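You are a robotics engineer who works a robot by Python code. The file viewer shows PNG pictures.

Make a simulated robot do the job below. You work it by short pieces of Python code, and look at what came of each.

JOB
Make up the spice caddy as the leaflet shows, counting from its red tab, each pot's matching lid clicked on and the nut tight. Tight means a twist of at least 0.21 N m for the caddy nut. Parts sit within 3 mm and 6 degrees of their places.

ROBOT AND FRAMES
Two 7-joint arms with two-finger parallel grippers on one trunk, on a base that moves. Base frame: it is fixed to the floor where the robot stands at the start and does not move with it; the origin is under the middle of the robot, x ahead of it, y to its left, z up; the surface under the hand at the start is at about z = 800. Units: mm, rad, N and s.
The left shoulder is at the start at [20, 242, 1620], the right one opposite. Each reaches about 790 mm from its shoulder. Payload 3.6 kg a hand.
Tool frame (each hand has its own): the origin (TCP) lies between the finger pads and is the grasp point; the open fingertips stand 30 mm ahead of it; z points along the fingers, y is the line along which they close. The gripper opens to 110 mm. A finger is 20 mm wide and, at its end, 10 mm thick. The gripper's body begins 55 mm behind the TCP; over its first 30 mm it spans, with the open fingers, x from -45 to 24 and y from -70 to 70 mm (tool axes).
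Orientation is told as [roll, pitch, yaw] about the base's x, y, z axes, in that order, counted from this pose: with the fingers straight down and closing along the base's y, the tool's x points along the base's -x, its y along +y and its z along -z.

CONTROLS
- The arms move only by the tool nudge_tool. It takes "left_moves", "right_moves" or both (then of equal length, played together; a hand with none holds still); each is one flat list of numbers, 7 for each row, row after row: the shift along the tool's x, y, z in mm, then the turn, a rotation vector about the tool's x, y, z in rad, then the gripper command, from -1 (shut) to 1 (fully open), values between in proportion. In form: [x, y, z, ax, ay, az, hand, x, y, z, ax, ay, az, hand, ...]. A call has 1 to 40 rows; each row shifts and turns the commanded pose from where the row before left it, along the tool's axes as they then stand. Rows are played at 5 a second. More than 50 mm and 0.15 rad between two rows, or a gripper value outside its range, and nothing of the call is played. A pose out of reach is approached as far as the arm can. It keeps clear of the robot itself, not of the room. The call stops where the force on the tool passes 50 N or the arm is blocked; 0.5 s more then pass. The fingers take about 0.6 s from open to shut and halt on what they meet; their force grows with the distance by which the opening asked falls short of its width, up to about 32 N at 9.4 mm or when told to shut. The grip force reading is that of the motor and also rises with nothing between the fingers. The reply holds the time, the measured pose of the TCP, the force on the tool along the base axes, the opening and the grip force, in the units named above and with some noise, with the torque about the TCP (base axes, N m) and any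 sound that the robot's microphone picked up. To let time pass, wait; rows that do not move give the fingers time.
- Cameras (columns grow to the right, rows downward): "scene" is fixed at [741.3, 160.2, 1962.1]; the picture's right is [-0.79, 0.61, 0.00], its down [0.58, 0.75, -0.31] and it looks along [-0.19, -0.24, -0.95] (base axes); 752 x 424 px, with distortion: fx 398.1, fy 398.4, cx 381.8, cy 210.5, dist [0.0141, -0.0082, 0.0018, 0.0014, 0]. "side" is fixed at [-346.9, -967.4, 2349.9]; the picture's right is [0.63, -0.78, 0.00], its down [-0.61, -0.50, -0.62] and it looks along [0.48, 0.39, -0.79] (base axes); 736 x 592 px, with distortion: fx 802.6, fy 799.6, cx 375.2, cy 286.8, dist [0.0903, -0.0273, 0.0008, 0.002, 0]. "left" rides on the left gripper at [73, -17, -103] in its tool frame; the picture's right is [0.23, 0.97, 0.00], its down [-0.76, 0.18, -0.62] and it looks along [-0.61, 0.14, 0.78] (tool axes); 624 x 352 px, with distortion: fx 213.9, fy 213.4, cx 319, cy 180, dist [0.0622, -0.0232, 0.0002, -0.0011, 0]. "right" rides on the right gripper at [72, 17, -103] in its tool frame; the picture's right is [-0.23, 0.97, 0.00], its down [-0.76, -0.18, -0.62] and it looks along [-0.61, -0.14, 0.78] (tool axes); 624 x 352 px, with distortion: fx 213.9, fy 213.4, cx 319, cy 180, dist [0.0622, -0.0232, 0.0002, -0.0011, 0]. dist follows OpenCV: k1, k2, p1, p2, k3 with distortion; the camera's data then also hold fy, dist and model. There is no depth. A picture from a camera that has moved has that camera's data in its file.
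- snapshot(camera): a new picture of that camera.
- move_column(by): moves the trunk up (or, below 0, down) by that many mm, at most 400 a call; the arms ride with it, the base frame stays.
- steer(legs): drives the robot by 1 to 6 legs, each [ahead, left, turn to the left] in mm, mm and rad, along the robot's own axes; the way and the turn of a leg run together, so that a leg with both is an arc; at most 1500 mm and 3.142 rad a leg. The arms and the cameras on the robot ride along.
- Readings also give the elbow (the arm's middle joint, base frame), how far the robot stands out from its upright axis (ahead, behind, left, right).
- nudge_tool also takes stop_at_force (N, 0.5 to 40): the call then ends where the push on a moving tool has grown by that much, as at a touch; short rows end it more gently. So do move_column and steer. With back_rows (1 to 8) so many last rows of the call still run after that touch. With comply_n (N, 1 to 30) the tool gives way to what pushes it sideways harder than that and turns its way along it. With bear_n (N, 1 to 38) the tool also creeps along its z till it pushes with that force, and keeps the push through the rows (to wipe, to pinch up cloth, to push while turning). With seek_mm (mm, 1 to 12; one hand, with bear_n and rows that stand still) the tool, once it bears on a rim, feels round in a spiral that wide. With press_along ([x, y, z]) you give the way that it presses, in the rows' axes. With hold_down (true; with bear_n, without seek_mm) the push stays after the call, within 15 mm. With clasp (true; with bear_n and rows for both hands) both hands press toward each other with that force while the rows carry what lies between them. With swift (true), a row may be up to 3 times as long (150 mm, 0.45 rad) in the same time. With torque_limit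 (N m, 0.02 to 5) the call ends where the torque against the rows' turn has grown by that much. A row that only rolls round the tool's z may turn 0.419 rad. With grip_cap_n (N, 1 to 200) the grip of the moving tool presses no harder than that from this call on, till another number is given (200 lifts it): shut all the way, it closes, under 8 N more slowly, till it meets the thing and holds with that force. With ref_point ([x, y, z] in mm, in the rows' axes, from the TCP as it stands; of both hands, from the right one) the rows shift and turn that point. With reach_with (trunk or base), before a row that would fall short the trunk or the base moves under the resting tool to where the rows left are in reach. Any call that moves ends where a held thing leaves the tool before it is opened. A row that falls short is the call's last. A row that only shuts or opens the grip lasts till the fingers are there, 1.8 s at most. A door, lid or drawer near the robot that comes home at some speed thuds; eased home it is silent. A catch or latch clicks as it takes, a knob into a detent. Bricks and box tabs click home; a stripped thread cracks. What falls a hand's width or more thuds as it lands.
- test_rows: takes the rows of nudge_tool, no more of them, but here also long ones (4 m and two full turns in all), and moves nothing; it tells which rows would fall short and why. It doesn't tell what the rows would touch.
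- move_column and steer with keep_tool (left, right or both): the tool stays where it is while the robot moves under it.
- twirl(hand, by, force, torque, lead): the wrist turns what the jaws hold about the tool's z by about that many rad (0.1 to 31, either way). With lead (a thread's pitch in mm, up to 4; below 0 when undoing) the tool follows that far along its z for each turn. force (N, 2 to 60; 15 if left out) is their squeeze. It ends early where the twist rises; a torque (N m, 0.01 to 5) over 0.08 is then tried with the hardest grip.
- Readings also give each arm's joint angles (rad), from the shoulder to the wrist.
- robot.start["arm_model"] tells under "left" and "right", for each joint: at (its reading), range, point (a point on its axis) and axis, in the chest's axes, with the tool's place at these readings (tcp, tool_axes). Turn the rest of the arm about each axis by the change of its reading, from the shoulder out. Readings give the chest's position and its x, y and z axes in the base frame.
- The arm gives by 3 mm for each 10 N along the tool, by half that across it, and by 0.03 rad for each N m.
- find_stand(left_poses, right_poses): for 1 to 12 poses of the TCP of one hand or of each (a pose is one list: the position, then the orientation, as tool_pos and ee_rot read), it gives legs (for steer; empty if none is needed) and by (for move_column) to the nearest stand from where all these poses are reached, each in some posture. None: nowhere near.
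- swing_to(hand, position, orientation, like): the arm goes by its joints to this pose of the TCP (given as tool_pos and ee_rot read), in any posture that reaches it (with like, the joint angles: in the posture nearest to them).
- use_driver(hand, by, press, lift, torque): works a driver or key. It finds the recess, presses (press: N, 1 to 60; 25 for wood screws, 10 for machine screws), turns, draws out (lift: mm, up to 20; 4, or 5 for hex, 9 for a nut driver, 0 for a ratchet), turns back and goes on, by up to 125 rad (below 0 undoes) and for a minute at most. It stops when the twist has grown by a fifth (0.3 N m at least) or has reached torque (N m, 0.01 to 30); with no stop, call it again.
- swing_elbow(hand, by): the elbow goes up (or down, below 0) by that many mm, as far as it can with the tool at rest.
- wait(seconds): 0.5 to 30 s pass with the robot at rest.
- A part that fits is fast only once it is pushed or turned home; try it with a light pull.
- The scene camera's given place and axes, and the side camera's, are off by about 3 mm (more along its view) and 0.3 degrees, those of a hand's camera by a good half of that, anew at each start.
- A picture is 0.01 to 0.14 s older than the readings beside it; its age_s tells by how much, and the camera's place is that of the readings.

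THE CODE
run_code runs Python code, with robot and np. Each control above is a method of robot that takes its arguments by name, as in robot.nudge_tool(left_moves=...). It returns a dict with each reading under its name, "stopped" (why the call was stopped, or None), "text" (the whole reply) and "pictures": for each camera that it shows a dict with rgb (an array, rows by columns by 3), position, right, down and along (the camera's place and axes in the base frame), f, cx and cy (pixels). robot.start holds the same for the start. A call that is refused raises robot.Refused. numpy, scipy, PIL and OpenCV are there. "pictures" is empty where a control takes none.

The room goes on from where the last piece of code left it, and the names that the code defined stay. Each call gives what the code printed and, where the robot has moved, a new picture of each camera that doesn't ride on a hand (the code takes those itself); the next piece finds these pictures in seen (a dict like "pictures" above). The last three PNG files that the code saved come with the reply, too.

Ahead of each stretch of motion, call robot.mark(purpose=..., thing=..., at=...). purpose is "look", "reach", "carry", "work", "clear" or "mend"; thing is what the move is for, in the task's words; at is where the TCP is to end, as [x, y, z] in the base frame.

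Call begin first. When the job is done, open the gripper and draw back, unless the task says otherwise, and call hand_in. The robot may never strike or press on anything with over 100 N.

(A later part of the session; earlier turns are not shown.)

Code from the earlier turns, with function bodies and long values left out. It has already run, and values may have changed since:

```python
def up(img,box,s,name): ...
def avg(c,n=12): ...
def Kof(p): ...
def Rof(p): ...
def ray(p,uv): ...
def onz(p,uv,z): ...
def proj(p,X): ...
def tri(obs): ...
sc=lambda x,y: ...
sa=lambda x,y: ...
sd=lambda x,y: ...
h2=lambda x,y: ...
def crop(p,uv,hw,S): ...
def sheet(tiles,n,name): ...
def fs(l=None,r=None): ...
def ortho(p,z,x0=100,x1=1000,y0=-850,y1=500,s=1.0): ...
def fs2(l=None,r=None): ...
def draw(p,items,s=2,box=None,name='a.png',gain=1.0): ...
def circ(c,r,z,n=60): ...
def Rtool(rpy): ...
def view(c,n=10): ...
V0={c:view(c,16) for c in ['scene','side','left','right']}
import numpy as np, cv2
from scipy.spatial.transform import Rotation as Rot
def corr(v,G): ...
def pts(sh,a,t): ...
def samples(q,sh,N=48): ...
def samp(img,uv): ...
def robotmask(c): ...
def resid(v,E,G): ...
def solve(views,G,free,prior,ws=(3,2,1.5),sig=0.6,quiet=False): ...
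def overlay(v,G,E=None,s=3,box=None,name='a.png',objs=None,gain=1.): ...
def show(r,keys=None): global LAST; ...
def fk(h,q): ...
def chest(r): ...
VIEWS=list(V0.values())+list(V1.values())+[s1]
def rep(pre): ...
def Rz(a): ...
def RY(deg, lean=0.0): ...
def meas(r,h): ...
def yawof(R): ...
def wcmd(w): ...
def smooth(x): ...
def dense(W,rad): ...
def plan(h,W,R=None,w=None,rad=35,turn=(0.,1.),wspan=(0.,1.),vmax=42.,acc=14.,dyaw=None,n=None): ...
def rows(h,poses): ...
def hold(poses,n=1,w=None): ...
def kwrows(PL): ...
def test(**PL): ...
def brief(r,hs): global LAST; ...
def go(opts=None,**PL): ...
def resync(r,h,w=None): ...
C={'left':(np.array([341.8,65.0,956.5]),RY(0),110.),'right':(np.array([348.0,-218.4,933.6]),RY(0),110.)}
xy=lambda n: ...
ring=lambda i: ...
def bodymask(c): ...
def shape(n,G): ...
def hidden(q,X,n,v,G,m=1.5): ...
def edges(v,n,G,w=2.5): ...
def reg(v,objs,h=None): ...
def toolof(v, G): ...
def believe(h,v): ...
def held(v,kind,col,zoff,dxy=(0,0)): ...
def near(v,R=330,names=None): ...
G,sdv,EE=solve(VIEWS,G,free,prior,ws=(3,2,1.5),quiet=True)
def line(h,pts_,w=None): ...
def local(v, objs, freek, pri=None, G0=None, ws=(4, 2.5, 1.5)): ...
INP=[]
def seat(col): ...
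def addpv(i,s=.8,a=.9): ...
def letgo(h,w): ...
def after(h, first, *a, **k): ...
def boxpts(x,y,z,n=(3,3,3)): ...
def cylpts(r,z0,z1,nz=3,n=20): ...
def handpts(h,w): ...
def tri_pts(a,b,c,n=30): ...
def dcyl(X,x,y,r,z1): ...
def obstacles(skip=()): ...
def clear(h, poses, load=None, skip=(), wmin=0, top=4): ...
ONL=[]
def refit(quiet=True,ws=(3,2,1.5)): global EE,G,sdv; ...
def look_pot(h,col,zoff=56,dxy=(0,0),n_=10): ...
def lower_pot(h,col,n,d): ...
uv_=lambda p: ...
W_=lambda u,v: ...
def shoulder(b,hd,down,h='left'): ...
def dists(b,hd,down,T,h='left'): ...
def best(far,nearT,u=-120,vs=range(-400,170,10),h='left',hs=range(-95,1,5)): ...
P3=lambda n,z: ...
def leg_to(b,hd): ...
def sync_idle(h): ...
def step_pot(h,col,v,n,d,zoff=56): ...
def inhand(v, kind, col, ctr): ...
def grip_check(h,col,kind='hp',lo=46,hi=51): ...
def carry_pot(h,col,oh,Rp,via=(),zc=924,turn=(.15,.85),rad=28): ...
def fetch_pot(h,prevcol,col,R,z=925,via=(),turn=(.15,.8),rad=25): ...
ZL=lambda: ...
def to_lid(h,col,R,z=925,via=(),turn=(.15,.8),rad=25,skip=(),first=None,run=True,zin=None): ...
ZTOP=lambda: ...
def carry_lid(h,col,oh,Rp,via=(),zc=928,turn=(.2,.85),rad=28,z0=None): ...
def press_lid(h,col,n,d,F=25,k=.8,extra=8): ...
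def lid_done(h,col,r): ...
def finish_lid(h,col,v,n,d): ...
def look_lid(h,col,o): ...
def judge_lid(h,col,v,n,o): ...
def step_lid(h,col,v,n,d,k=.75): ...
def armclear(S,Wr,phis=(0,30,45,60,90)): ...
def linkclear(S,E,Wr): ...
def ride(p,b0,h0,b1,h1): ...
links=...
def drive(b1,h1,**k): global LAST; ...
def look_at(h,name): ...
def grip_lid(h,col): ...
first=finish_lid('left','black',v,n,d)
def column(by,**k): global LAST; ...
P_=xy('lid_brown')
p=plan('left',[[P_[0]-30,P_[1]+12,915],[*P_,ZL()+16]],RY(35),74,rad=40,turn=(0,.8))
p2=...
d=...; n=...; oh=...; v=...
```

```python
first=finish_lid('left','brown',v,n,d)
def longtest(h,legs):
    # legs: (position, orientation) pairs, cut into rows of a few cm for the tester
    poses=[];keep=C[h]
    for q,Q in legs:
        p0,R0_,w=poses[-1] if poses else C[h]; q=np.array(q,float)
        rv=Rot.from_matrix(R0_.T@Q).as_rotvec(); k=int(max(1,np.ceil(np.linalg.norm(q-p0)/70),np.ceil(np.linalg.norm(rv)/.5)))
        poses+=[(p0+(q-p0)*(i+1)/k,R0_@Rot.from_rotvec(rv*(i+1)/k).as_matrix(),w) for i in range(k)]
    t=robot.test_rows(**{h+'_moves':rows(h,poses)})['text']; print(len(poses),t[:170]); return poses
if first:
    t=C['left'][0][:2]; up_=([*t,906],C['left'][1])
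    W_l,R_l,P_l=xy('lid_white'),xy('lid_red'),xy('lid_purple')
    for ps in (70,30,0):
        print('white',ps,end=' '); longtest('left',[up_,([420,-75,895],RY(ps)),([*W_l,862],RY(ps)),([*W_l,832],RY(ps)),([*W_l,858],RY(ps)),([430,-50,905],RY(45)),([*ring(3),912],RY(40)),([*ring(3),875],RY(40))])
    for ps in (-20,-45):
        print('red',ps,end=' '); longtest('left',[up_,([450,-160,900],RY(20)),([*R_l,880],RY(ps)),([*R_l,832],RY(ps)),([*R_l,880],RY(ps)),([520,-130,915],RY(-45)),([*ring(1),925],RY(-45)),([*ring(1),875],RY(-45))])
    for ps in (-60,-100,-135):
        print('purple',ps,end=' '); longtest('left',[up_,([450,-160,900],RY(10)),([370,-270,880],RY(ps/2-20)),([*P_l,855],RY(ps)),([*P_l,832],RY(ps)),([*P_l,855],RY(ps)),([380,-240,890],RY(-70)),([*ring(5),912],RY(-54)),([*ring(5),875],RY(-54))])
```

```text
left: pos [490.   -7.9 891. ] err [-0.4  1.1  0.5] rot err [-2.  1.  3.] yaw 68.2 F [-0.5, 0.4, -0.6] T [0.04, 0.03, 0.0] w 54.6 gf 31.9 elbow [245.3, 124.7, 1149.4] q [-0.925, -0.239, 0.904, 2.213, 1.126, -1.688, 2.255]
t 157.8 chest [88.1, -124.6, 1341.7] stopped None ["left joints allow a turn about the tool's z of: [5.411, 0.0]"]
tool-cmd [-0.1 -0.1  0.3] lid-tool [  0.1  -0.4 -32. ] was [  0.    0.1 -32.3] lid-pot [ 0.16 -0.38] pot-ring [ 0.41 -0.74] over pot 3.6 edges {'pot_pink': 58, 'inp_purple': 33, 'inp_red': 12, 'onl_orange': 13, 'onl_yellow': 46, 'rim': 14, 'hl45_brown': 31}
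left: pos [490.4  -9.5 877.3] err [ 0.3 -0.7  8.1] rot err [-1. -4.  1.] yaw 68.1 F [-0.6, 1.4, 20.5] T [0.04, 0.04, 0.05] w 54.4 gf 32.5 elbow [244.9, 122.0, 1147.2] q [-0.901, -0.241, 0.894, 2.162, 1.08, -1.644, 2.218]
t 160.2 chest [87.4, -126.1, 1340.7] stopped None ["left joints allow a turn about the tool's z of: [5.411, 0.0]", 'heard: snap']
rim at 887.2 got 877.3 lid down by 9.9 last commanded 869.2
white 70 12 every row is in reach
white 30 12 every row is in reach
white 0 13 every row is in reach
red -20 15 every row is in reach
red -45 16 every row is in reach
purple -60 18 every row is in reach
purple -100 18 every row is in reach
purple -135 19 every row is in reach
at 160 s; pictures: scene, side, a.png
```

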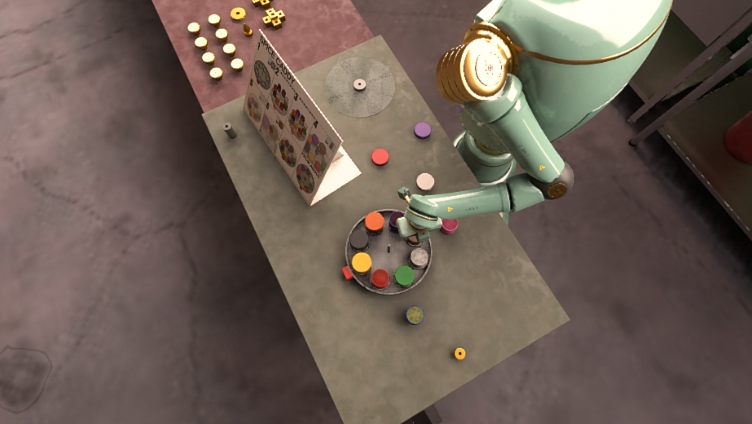

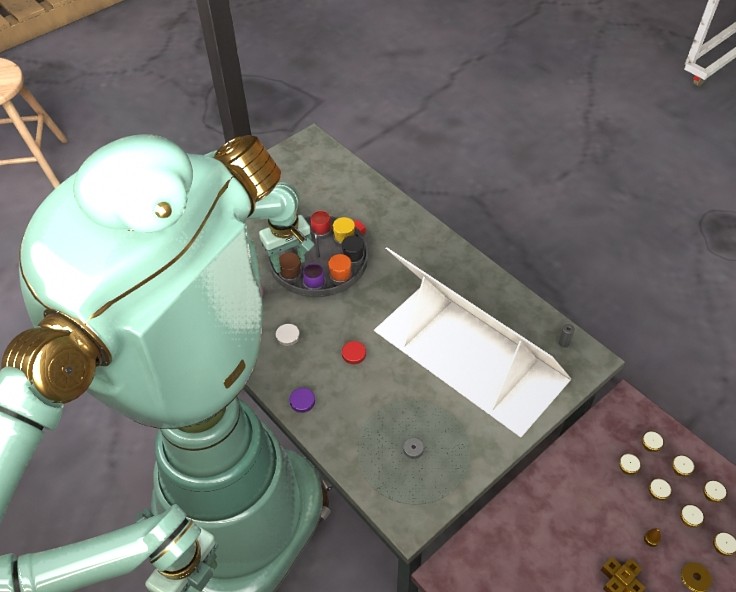

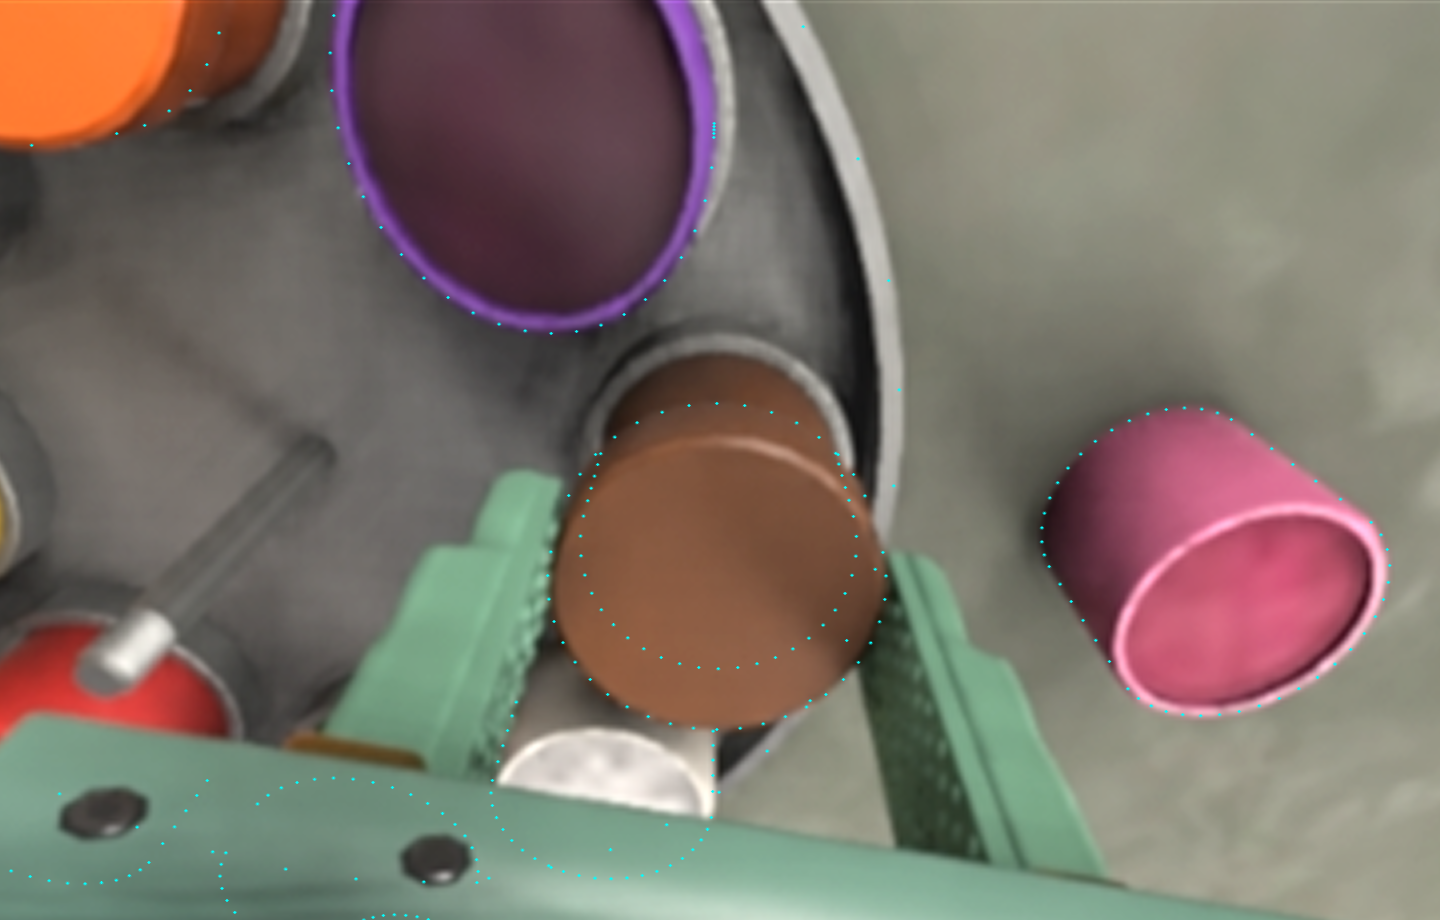

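```python
v=to_lid('left','white',RY(40),z=908,via=[[410,-85,902]],first=first,skip=['onl_brown'],zin=872,rad=[22,50,20],turn=(.2,.9))
first=None
if v:
    oh=grip_lid('left','white')
    if oh is not None:
        res=carry_lid('left','white',oh,RY(38),zc=916,z0=862,via=[[425,-60,912]],rad=[18,50,25])
        if res:
            v,n,d=res; first=finish_lid('left','white',v,n,d)
```

```text
test {'left': 12} every row is in reach
clearance [(('finger', 'tray'), (16.1, 1)), (('finger', 'inp_purple'), (18.1, 7)), (('finger', 'post'), (31.4, 2)), (('finger', 'inp_white'), (32.1, 1))]
left: pos [ 351.5 -127.8  848.2] err [-0.4 -1.1  0.6] rot err [-3. -3.  1.] yaw 40.0 F [-0.3, 0.3, -0.2] T [0.04, 0.04, -0.02] w 74.5 gf 0.0 elbow [247.2, 120.7, 1146.1] q [-0.935, -0.164, 0.162, 2.283, 0.497, -1.536, 2.334]
t 163.2 chest [87.8, -125.6, 1340.9] stopped None ["left joints allow a turn about the tool's z of: [6.283, 0.0]"]
tool-cmd [ 0.1 -1.6  0.2] lid-tool [-0.1  1.6] {'lid_red': 17, 'lid_white': 45}
left: pos [ 352.2 -126.7  832.6] err [0.3 0.3 0.9] rot err [-3. -3.  1.] yaw 40.0 F [-0.4, 0.2, -0.1] T [0.01, 0.0, 0.01] w 53.5 gf 29.1 elbow [252.4, 118.3, 1142.3] q [-0.92, -0.155, 0.162, 2.22, 0.475, -1.477, 2.316]
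t 164.9 chest [88.0, -125.6, 1340.9] stopped None ["left joints allow a turn about the tool's z of: [6.283, -0.175]"]
in hand [ 0.5  0.2 32. ] tool-cmd [ 0.2  1.5 -0.9] []
test {'left': 11} every row is in reach
clearance [(('load', 'onl_green'), (11.6, 11)), (('load', 'onl_brown'), (12.3, 11)), (('finger', 'onl_brown'), (23.3, 7)), (('finger', 'onl_green'), (24.1, 11))]
left: pos [525.7  49.3 892.5] err [-0.3  0.7 -1.7] rot err [-2.  3. -0.] yaw 38.0 F [-0.5, -0.1, -0.3] T [0.03, 0.01, -0.04] w 53.5 gf 29.9 elbow [264.0, 139.9, 1169.4] q [-0.977, -0.171, 1.031, 2.054, 1.265, -1.618, 1.557]
t 167.6 chest [88.1, -124.9, 1342.1] stopped None ["left joints allow a turn about the tool's z of: [4.538, -1.047]"]
tool-cmd [-0.1  1.  -1. ] lid-tool [ -0.4  -0.6 -32. ] was [ -0.5  -0.2 -32. ] lid-pot [0.11 0.59] pot-ring [ 0.51 -0.73] over pot 6.0 edges {'onl_yellow': 43, 'onl_black': 20, 'onl_brown': 27, 'rim': 11, 'hl48_white': 33}
left: pos [526.6  50.1 879.9] err [ 0.7  1.  10.7] rot err [-2. -3. -1.] yaw 37.9 F [1.3, -0.5, 3.7] T [-0.04, -0.08, -0.04] w 53.5 gf 29.5 elbow [265.9, 139.7, 1161.9] q [-0.953, -0.169, 1.019, 2.009, 1.229, -1.578, 1.522]
t 170.7 chest [87.7, -125.3, 1342.0] stopped stopped in row 11 (left hand): the force on the tool changed by as much as was asked; the commanded pose now lies on the row's line, as far along as the tool got ["left joints allow a turn about the tool's z of: [4.538, -0.698]", 'heard: snap', "stopped in row 11 (left hand): the force on the tool changed by as much as was asked; the commanded pose now lies on the row's line, as far along as the tool got"]
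rim at 887.2 got 879.9 lid down by 7.3 last commanded 869.2
at 171 s; pictures: scene, side, a.png
```

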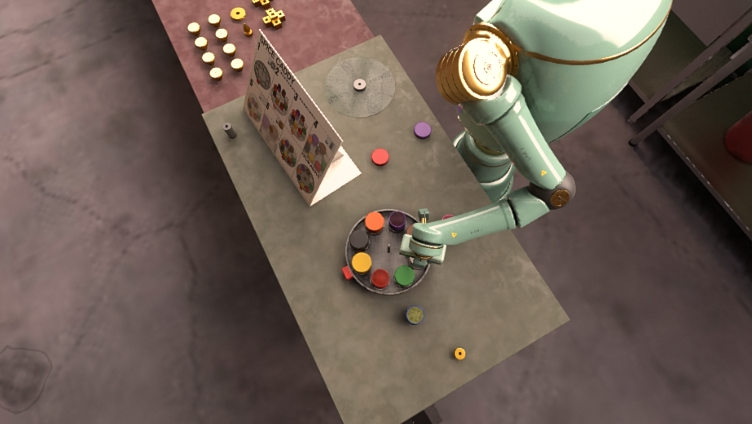

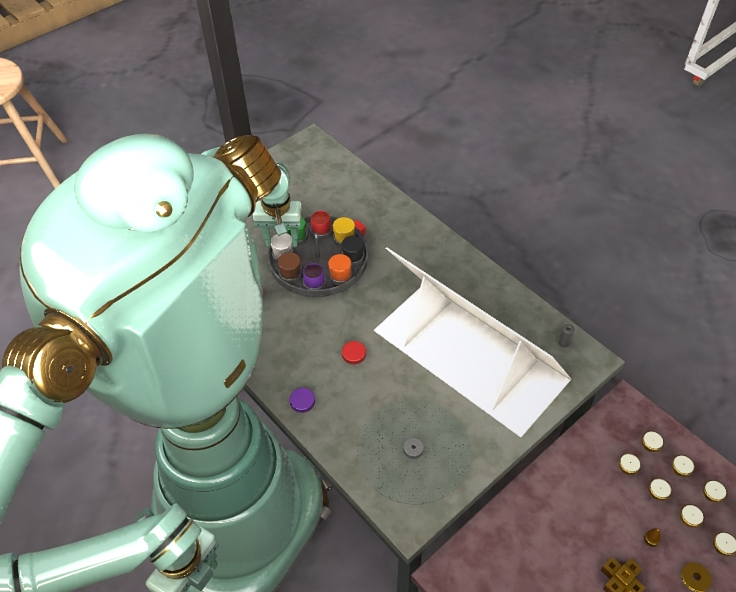

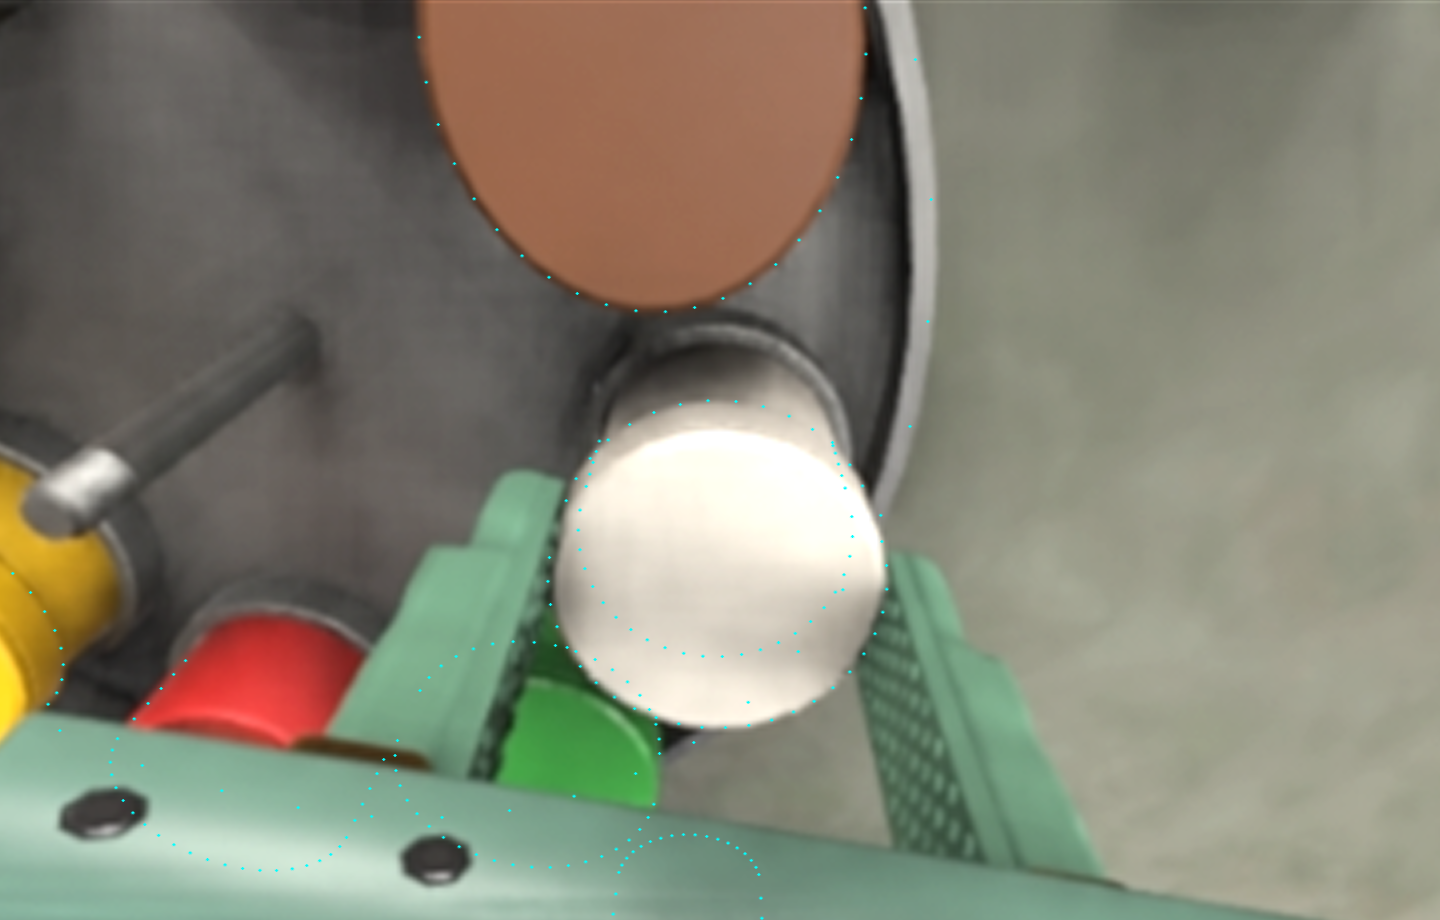

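```python
w=view('left',10); reg(w,[x for x in near(w)+INP+ONL if 'white' not in x]+['rim']); nn=held(w,'hl','white',32,(-.4,-.4)); w['occ']=list(w['objs']); refit(ws=(4,2,1.5))
print(toolof(w,G).round(1),'lid top',round(G[nn+'.z']+G['hl'],1),'others',round(G['zl'],1),'pot top',round(ZTOP(),1),{e['n']:len(e['a']) for e in EE[-1]})
overlay(w,G,s=4,box=(140,0,500,230),name='a.png')
```

```text
[527.   49.8 878.9] lid top 858.5 others 859.4 pot top 855.2 {'onl_yellow': 37, 'onl_black': 20, 'onl_brown': 27, 'hl49_white': 34}
at 171 s; pictures: a.png
```

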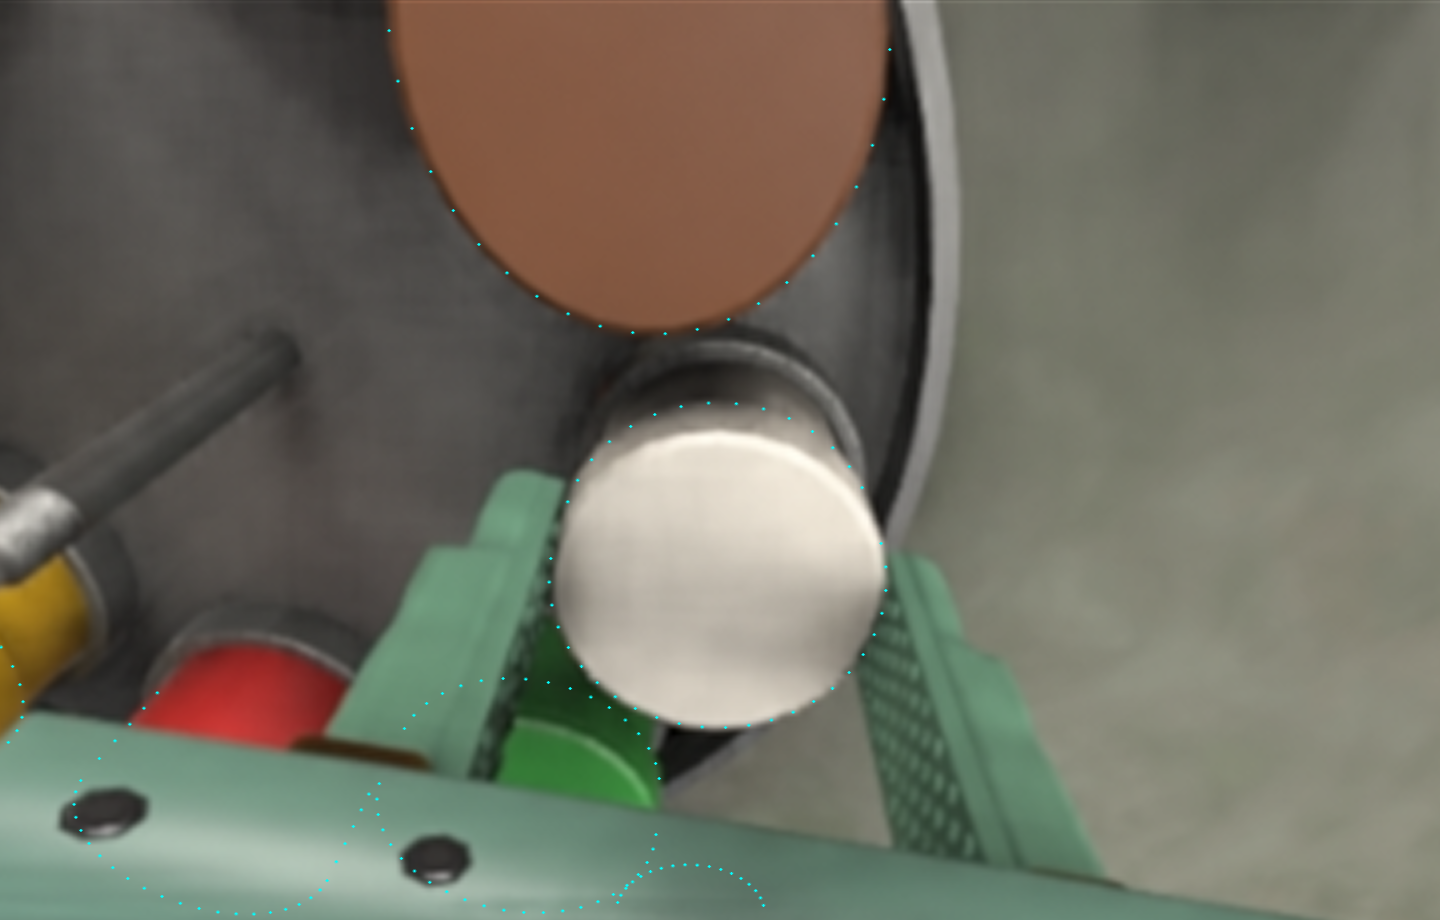

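```python
C['left']=(toolof(w,G),C['left'][1],C['left'][2]); first=[(C['left'][0],C['left'][1],66.)]
v=to_lid('left','purple',RY(-110),z=910,via=[[440,-110,905],[340,-250,880]],first=first,skip=['onl_white'],zin=866,rad=[20,80,70,14],turn=(.09,.93))
first=None
if v:
    print(linkclear(*links(LAST)))
    oh=grip_lid('left','purple')
    if oh is not None:
        res=carry_lid('left','purple',oh,RY(-62),zc=914,z0=858,via=[[380,-215,895]],rad=[16,90,25])
        if res:
            v,n,d=res; first=finish_lid('left','purple',v,n,d)
```

```text
test {'left': 26} every row is in reach
clearance [(('finger', 'onl_brown'), (16.2, 9)), (('finger', 'inp_purple'), (21.4, 8)), (('finger', 'onl_green'), (21.5, 1)), (('finger', 'tray'), (23.3, 1))]
left: pos [ 243.3 -273.5  847.3] err [-0.4 -1.9 -0.3] rot err [-2. -2. -0.] yaw -110.0 F [0.4, -0.6, 0.1] T [-0.02, 0.02, 0.03] w 73.8 gf 0.0 elbow [339.0, -0.4, 1049.0] q [-0.391, 0.115, -0.468, 2.072, 0.562, -2.0, 0.632]
t 176.8 chest [88.0, -125.0, 1342.5] stopped None ["left joints allow a turn about the tool's z of: [5.061, -0.524]"]
tool-cmd [ 0.3 -1.9 -1. ] lid-tool [-0.2  1.9] {'lid_purple': 37, 'lid_red': 41}
236.53896445483196
left: pos [ 243.2 -272.2  830.9] err [-0.7 -0.2 -0.8] rot err [ 0. -2. -0.] yaw -110.0 F [0.9, 0.5, 0.5] T [-0.01, -0.03, 0.02] w 54.1 gf 31.9 elbow [344.5, -1.2, 1051.2] q [-0.382, 0.136, -0.482, 2.021, 0.539, -1.927, 0.62]
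t 178.5 chest [88.0, -125.1, 1342.5] stopped None ["left joints allow a turn about the tool's z of: [5.061, -0.698]"]
in hand [ 0.2 -0.3 32.5] tool-cmd [ 0.5  0.2 -0.8] ['lid_red']
test {'left': 14} every row is in reach
clearance [(('load', 'onl_brown'), (11.4, 14)), (('load', 'onl_orange'), (11.9, 14)), (('finger', 'onl_orange'), (21.0, 14)), (('finger', 'onl_brown'), (28.5, 14))]
left: pos [504.1 -72.8 897.3] err [-1.8  1.2  2.6] rot err [ 1.  0. -1.] yaw -62.1 F [1.0, 0.4, -0.7] T [0.01, 0.03, 0.02] w 54.1 gf 32.4 elbow [319.1, 140.5, 1154.5] q [-0.956, 0.028, 0.693, 2.255, 1.107, -1.7, 0.356]
t 181.7 chest [88.0, -125.2, 1342.0] stopped None ["left joints allow a turn about the tool's z of: [3.491, -1.222]"]
tool-cmd [-2.3  2.   1.4] lid-tool [  0.1   0.2 -32.3] was [ -0.3   0.  -32.5] lid-pot [-2.02  2.01] pot-ring [ 0.1  -0.27] over pot 8.5 edges {'lid_red': 23, 'inp_red': 36, 'onl_green': 20, 'onl_yellow': 34, 'onl_brown': 34, 'onl_white': 22, 'rim': 12, 'hl52_purple': 33}
left: pos [505.9 -73.  889.6] err [ 0.8  0.6 -1. ] rot err [ 1.  0. -1.] yaw -62.1 F [-0.8, -0.1, 0.5] T [-0.02, 0.03, -0.01] w 54.1 gf 32.1 elbow [321.4, 141.0, 1152.7] q [-0.942, 0.035, 0.686, 2.231, 1.096, -1.689, 0.349]
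t 182.4 chest [88.2, -125.0, 1342.0] stopped None ["left joints allow a turn about the tool's z of: [3.491, -1.047]"]
tool-cmd [ 1.4  0.  -0.7] lid-tool [  0.2  -0.4 -32.8] was [ -0.1   0.1 -32.4] lid-pot [0.99 0.26] pot-ring [ 0.09 -0.27] over pot 1.8 edges {'lid_red': 22, 'inp_red': 36, 'onl_green': 14, 'onl_yellow': 33, 'onl_brown': 32, 'onl_white': 19, 'rim': 13, 'hl53_purple': 30}
left: pos [506.  -75.3 880.4] err [ 0.3 -1.5 10.3] rot err [ 1. -0. -1.] yaw -62.1 F [2.1, 0.1, 2.2] T [0.03, -0.09, 0.0] w 54.1 gf 31.8 elbow [323.7, 137.0, 1146.3] q [-0.925, 0.035, 0.67, 2.197, 1.065, -1.66, 0.33]
t 184.9 chest [87.6, -124.9, 1341.9] stopped stopped in row 9 (left hand): the force on the tool changed by as much as was asked; the commanded pose now lies on the row's line, as far along as the tool got ["left joints allow a turn about the tool's z of: [3.491, -1.047]", 'heard: snap', "stopped in row 9 (left hand): the force on the tool changed by as much as was asked; the commanded pose now lies on the row's line, as far along as the tool got"]
rim at 888.1 got 880.4 lid down by 7.7 last commanded 870.1
at 185 s; pictures: scene, side, a.png
```

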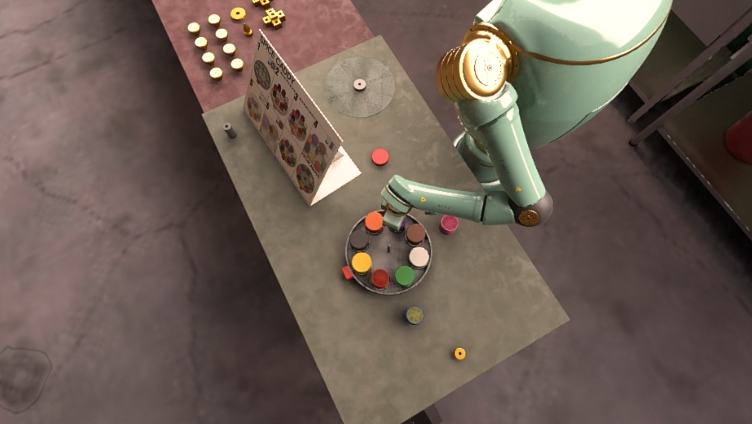

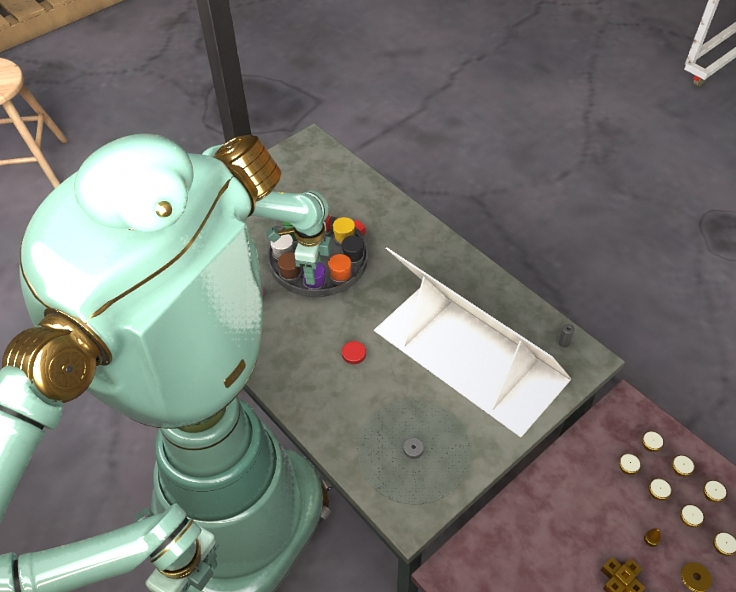

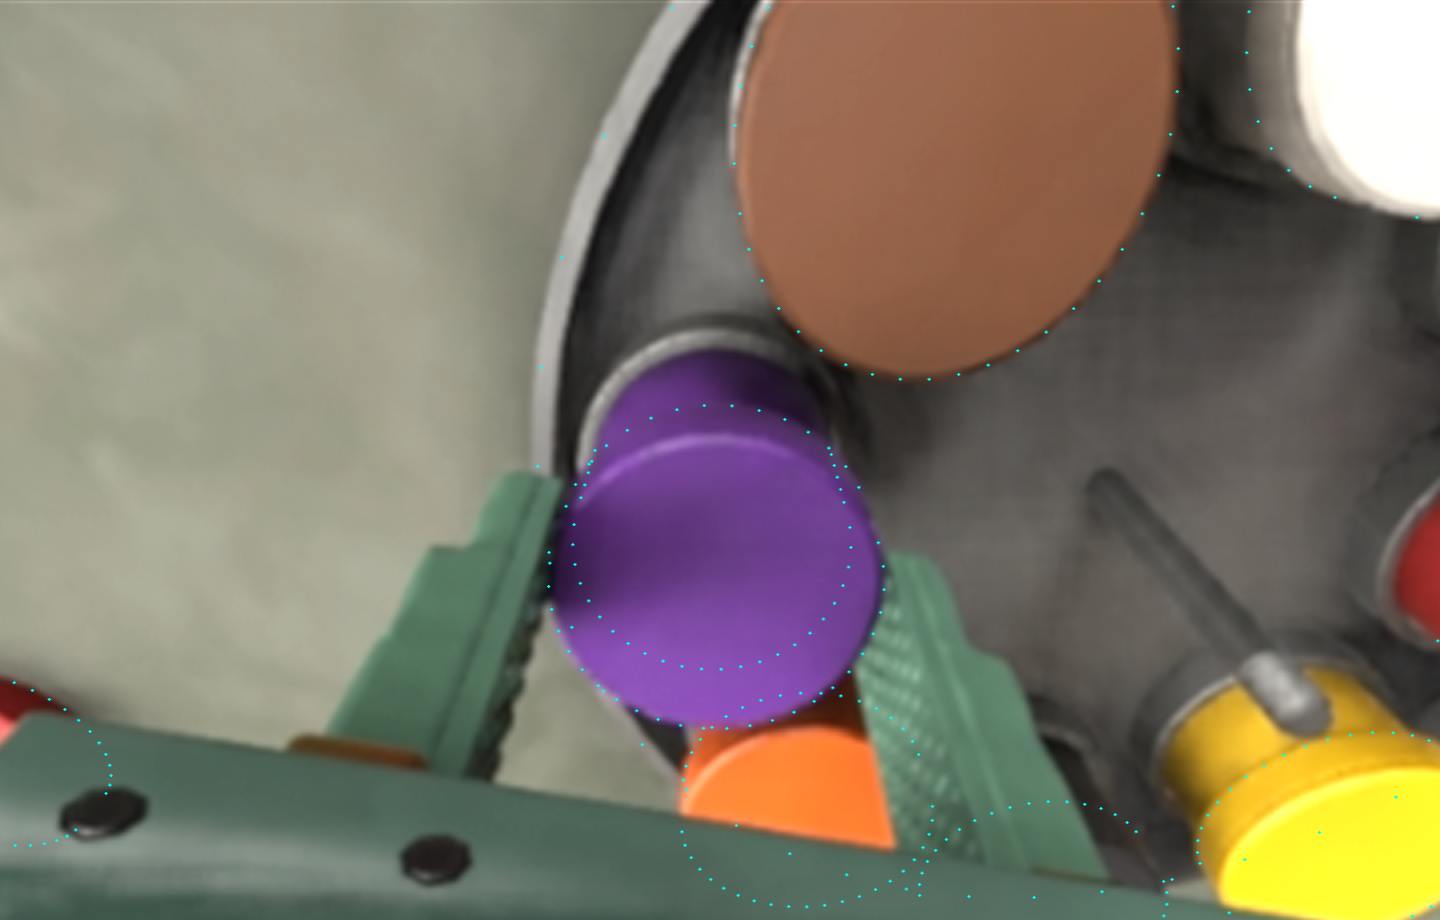

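```python
v=to_lid('left','red',RY(-58),z=910,first=first,skip=['onl_purple'],zin=890,rad=[22,30])
first=None
if v:
    print(linkclear(*links(LAST)))
    oh=grip_lid('left','red')
    if oh is not None:
        res=carry_lid('left','red',oh,RY(-52),zc=930,z0=885,via=[[490,-140,932]],rad=[25,80,25])
        if res:
            v,n,d=res; first=finish_lid('left','red',v,n,d)
```

```text
test {'left': 13} every row is in reach
clearance [(('finger', 'onl_orange'), (17.7, 6)), (('finger', 'tray'), (24.7, 2)), (('finger', 'onl_brown'), (26.8, 1)), (('finger', 'post'), (32.0, 3))]
left: pos [ 411.  -280.6  847. ] err [-0.4 -1.2 -0.7] rot err [-4. -0. -2.] yaw -58.1 F [-0.8, -0.3, 0.4] T [0.01, -0.02, -0.02] w 74.4 gf 0.0 elbow [322.3, -2.2, 1044.9] q [-0.391, 0.009, 0.18, 2.063, 0.745, -1.997, 0.916]
t 188.1 chest [88.0, -125.0, 1342.5] stopped None ["left joints allow a turn about the tool's z of: [4.887, -0.175]"]
tool-cmd [ 0.  -0.5 -1.5] lid-tool [-0.   0.5] {'lid_red': 44, 'hub': 39}
85.87577362563064
left: pos [ 412.7 -279.7  832. ] err [ 1.3 -0.2  0.3] rot err [-4. -0. -2.] yaw -58.1 F [-0.5, 0.9, -0.3] T [0.01, 0.0, -0.02] w 54.0 gf 30.2 elbow [326.2, -2.0, 1044.5] q [-0.393, 0.026, 0.166, 2.012, 0.716, -1.923, 0.894]
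t 189.8 chest [88.1, -125.1, 1342.5] stopped None ["left joints allow a turn about the tool's z of: [4.712, -0.175]"]
in hand [-0.1 -0.1 32.8] tool-cmd [ 0.1 -0.6 -0.7] ['hub']
test {'left': 16} every row is in reach
clearance [(('load', 'onl_yellow'), (12.1, 16)), (('load', 'onl_green'), (12.2, 16)), (('load', 'post'), (13.9, 12)), (('finger', 'post'), (16.7, 12))]
left: pos [648.1  29.3 894.9] err [-0.  -0.2 -0.3] rot err [ 1. -1. -0.] yaw -52.0 F [-0.2, 0.9, -0.2] T [-0.04, -0.01, 0.0] w 54.0 gf 30.4 elbow [377.9, 126.0, 1136.9] q [-0.829, 0.185, 1.122, 1.74, 1.384, -1.751, 0.044]
t 193.5 chest [88.2, -125.0, 1341.6] stopped None ["left joints allow a turn about the tool's z of: [2.967, -4.887]"]
tool-cmd [ 1.6  0.7 -0.1] lid-tool [ -0.6   0.1 -33.4] was [ -0.   -0.1 -32.8] lid-pot [1.6  0.98] pot-ring [ 0.17 -0.09] over pot 6.3 edges {'onl_orange': 42, 'onl_green': 28, 'onl_purple': 19, 'rim': 14, 'hl56_red': 33}
left: pos [646.1  29.7 892.5] err [-2.4  0.1  0.6] rot err [ 0.  1. -1.] yaw -52.1 F [0.2, -0.1, 0.4] T [-0.01, -0.02, 0.02] w 54.0 gf 30.1 elbow [378.3, 125.6, 1139.2] q [-0.827, 0.18, 1.119, 1.742, 1.377, -1.745, 0.042]
t 194.2 chest [88.2, -125.0, 1341.6] stopped None ["left joints allow a turn about the tool's z of: [2.967, -4.887]"]
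tool-cmd [-1.6 -0.4  0.8] lid-tool [ -0.1   0.  -33.3] was [ -0.1   0.2 -33.1] lid-pot [-1.09 -0.19] pot-ring [ 0.18 -0.07] over pot 3.9 edges {'onl_orange': 40, 'onl_green': 28, 'onl_purple': 22, 'rim': 12, 'hl57_red': 36}
left: pos [647.7  28.1 879.5] err [-0.1 -1.2  8.7] rot err [ 4. -7.  1.] yaw -52.0 F [1.8, 1.4, 21.7] T [0.06, -0.01, 0.04] w 53.9 gf 29.4 elbow [380.0, 116.3, 1132.7] q [-0.799, 0.182, 1.103, 1.696, 1.33, -1.702, 0.005]
t 196.4 chest [85.6, -125.9, 1341.0] stopped None ["left joints allow a turn about the tool's z of: [2.967, -4.712]", 'heard: snap']
rim at 888.8 got 879.5 lid down by 9.3 last commanded 870.8
at 196 s; pictures: scene, side, a.png
```

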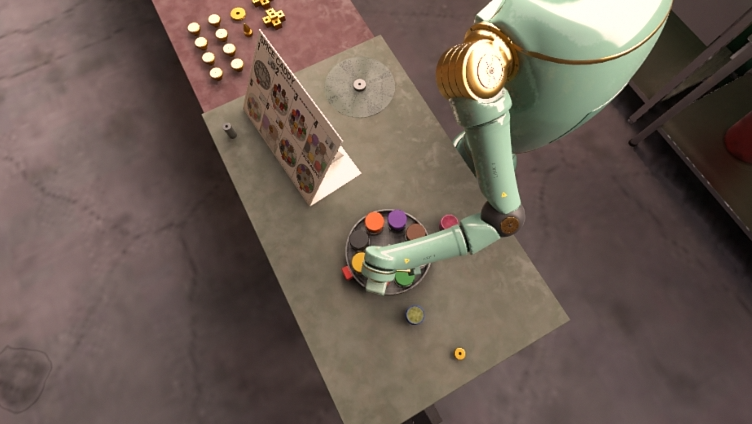

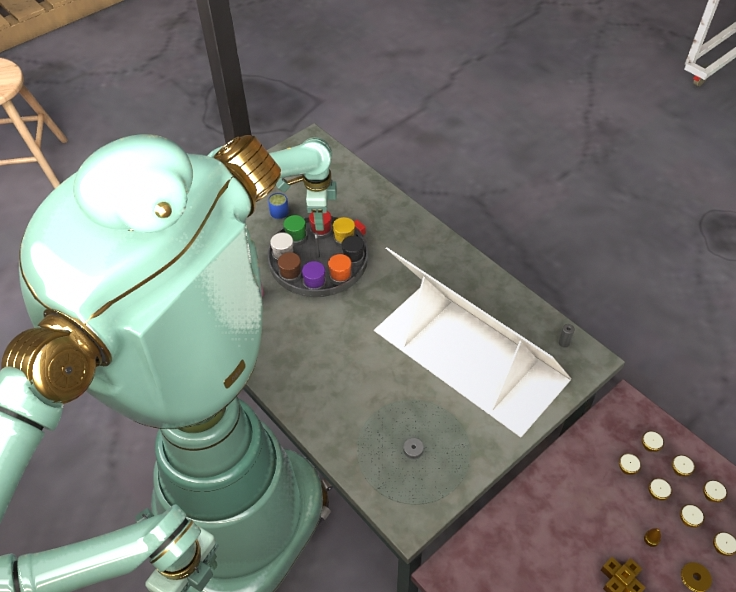

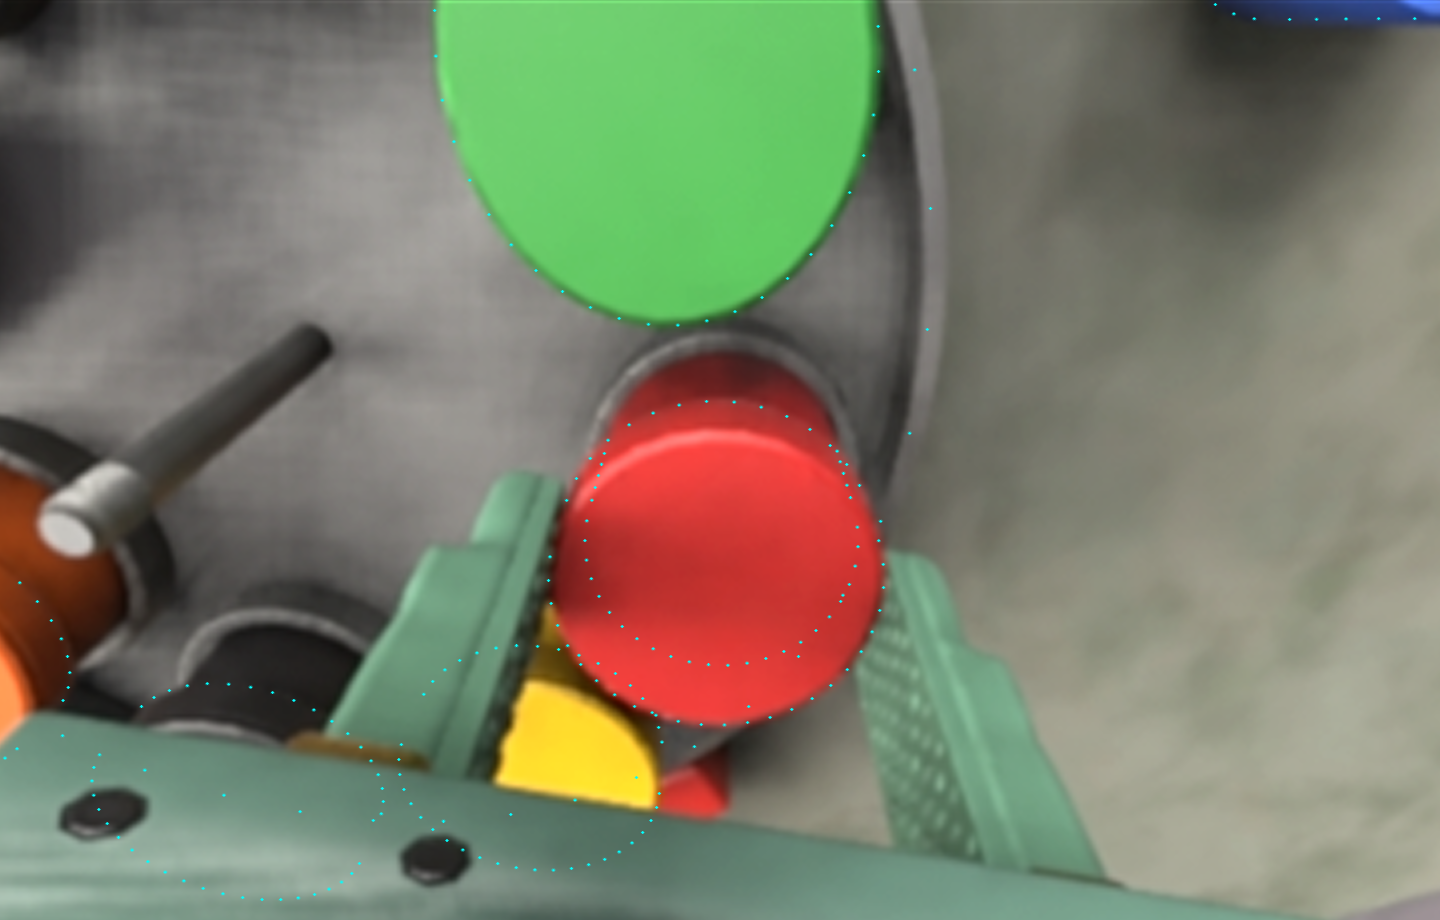

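```python
VI={v.get('id'):v for v in VIEWS}
obs=[(57,(66,534)),(37,(57,324)),(36,(77,288)),(40,(1301,648)),(41,(1326,662)),(33,(57,528)),(25,(1326,713)),(30,(1252,770)),(48,(52,513)),(11,(1377,669))]
POST,e=tri([(corr(VI[i],G),(140+u/4,v_/4)) for i,(u,v_) in obs]); print(POST.round(2),e,xy('tray'),G['zt'],G['zl'])
T=[]
for i in (57,36,25,11):
    q=corr(VI[i],G); c=proj(q,POST-[0,0,8])
    T.append(draw(q,[(circ(POST,3,POST[2],24),(255,255,0)),(circ(POST,4,POST[2]-1,24),(0,255,255)),(circ(POST,4,POST[2]-10,24),(255,0,255))],12,(c[0]-25,c[1]-25,c[0]+25,c[1]+25),None))
sheet(T,2,'a.png')
sv=corr(view('side',4),G)
for nm,q,px in [('start',corr(V0['side'],G),(686/2.4,1302/2.4)),('start',corr(V0['side'],G),(630/2.4,1362/2.4)),('start',corr(V0['side'],G),(668/2.4,1243/2.4))]:
    X=onz(q,px,70); print(X.round(),np.hypot(*X[:2]).round(),np.degrees(np.arctan2(X[1],X[0])).round())
it=[([[*W_(u,vv),z] for z in range(0,800,20)],c) for u,vv,c in[(0,-667,(255,255,0)),(0,-617,(0,255,255)),(50,-667,(255,0,255))]]
draw(sv,it,4,(220,380,520,592),'b.png',gain=1.4)
rep(['spacer','rs','hs','hub','rh','hh'])
```

```text
[577.57 -22.51 892.05] [0.8, 0.1, 0.4, 0.5, 0.6, 0.2, 0.5, 1.1, 0.6, 0.6] [576.67744782 -22.14299429] 798.7596640411597 859.4216787483223
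[ 151. -222.   70.] 268.0 -56.0
[  58. -219.   70.] 227.0 -75.0
[ 190. -155.   70.] 245.0 -39.0
hub.x 304.75±0.28 | hub.y -532.73±0.34 | spacer.x 742.44±0.47 | spacer.y -638.10±0.44 | rs 13.52±0.24 | hs 43.45±0.92 | rh 20.91±0.11 | hh 14.93±0.20
at 196 s; pictures: a.png, b.png
```

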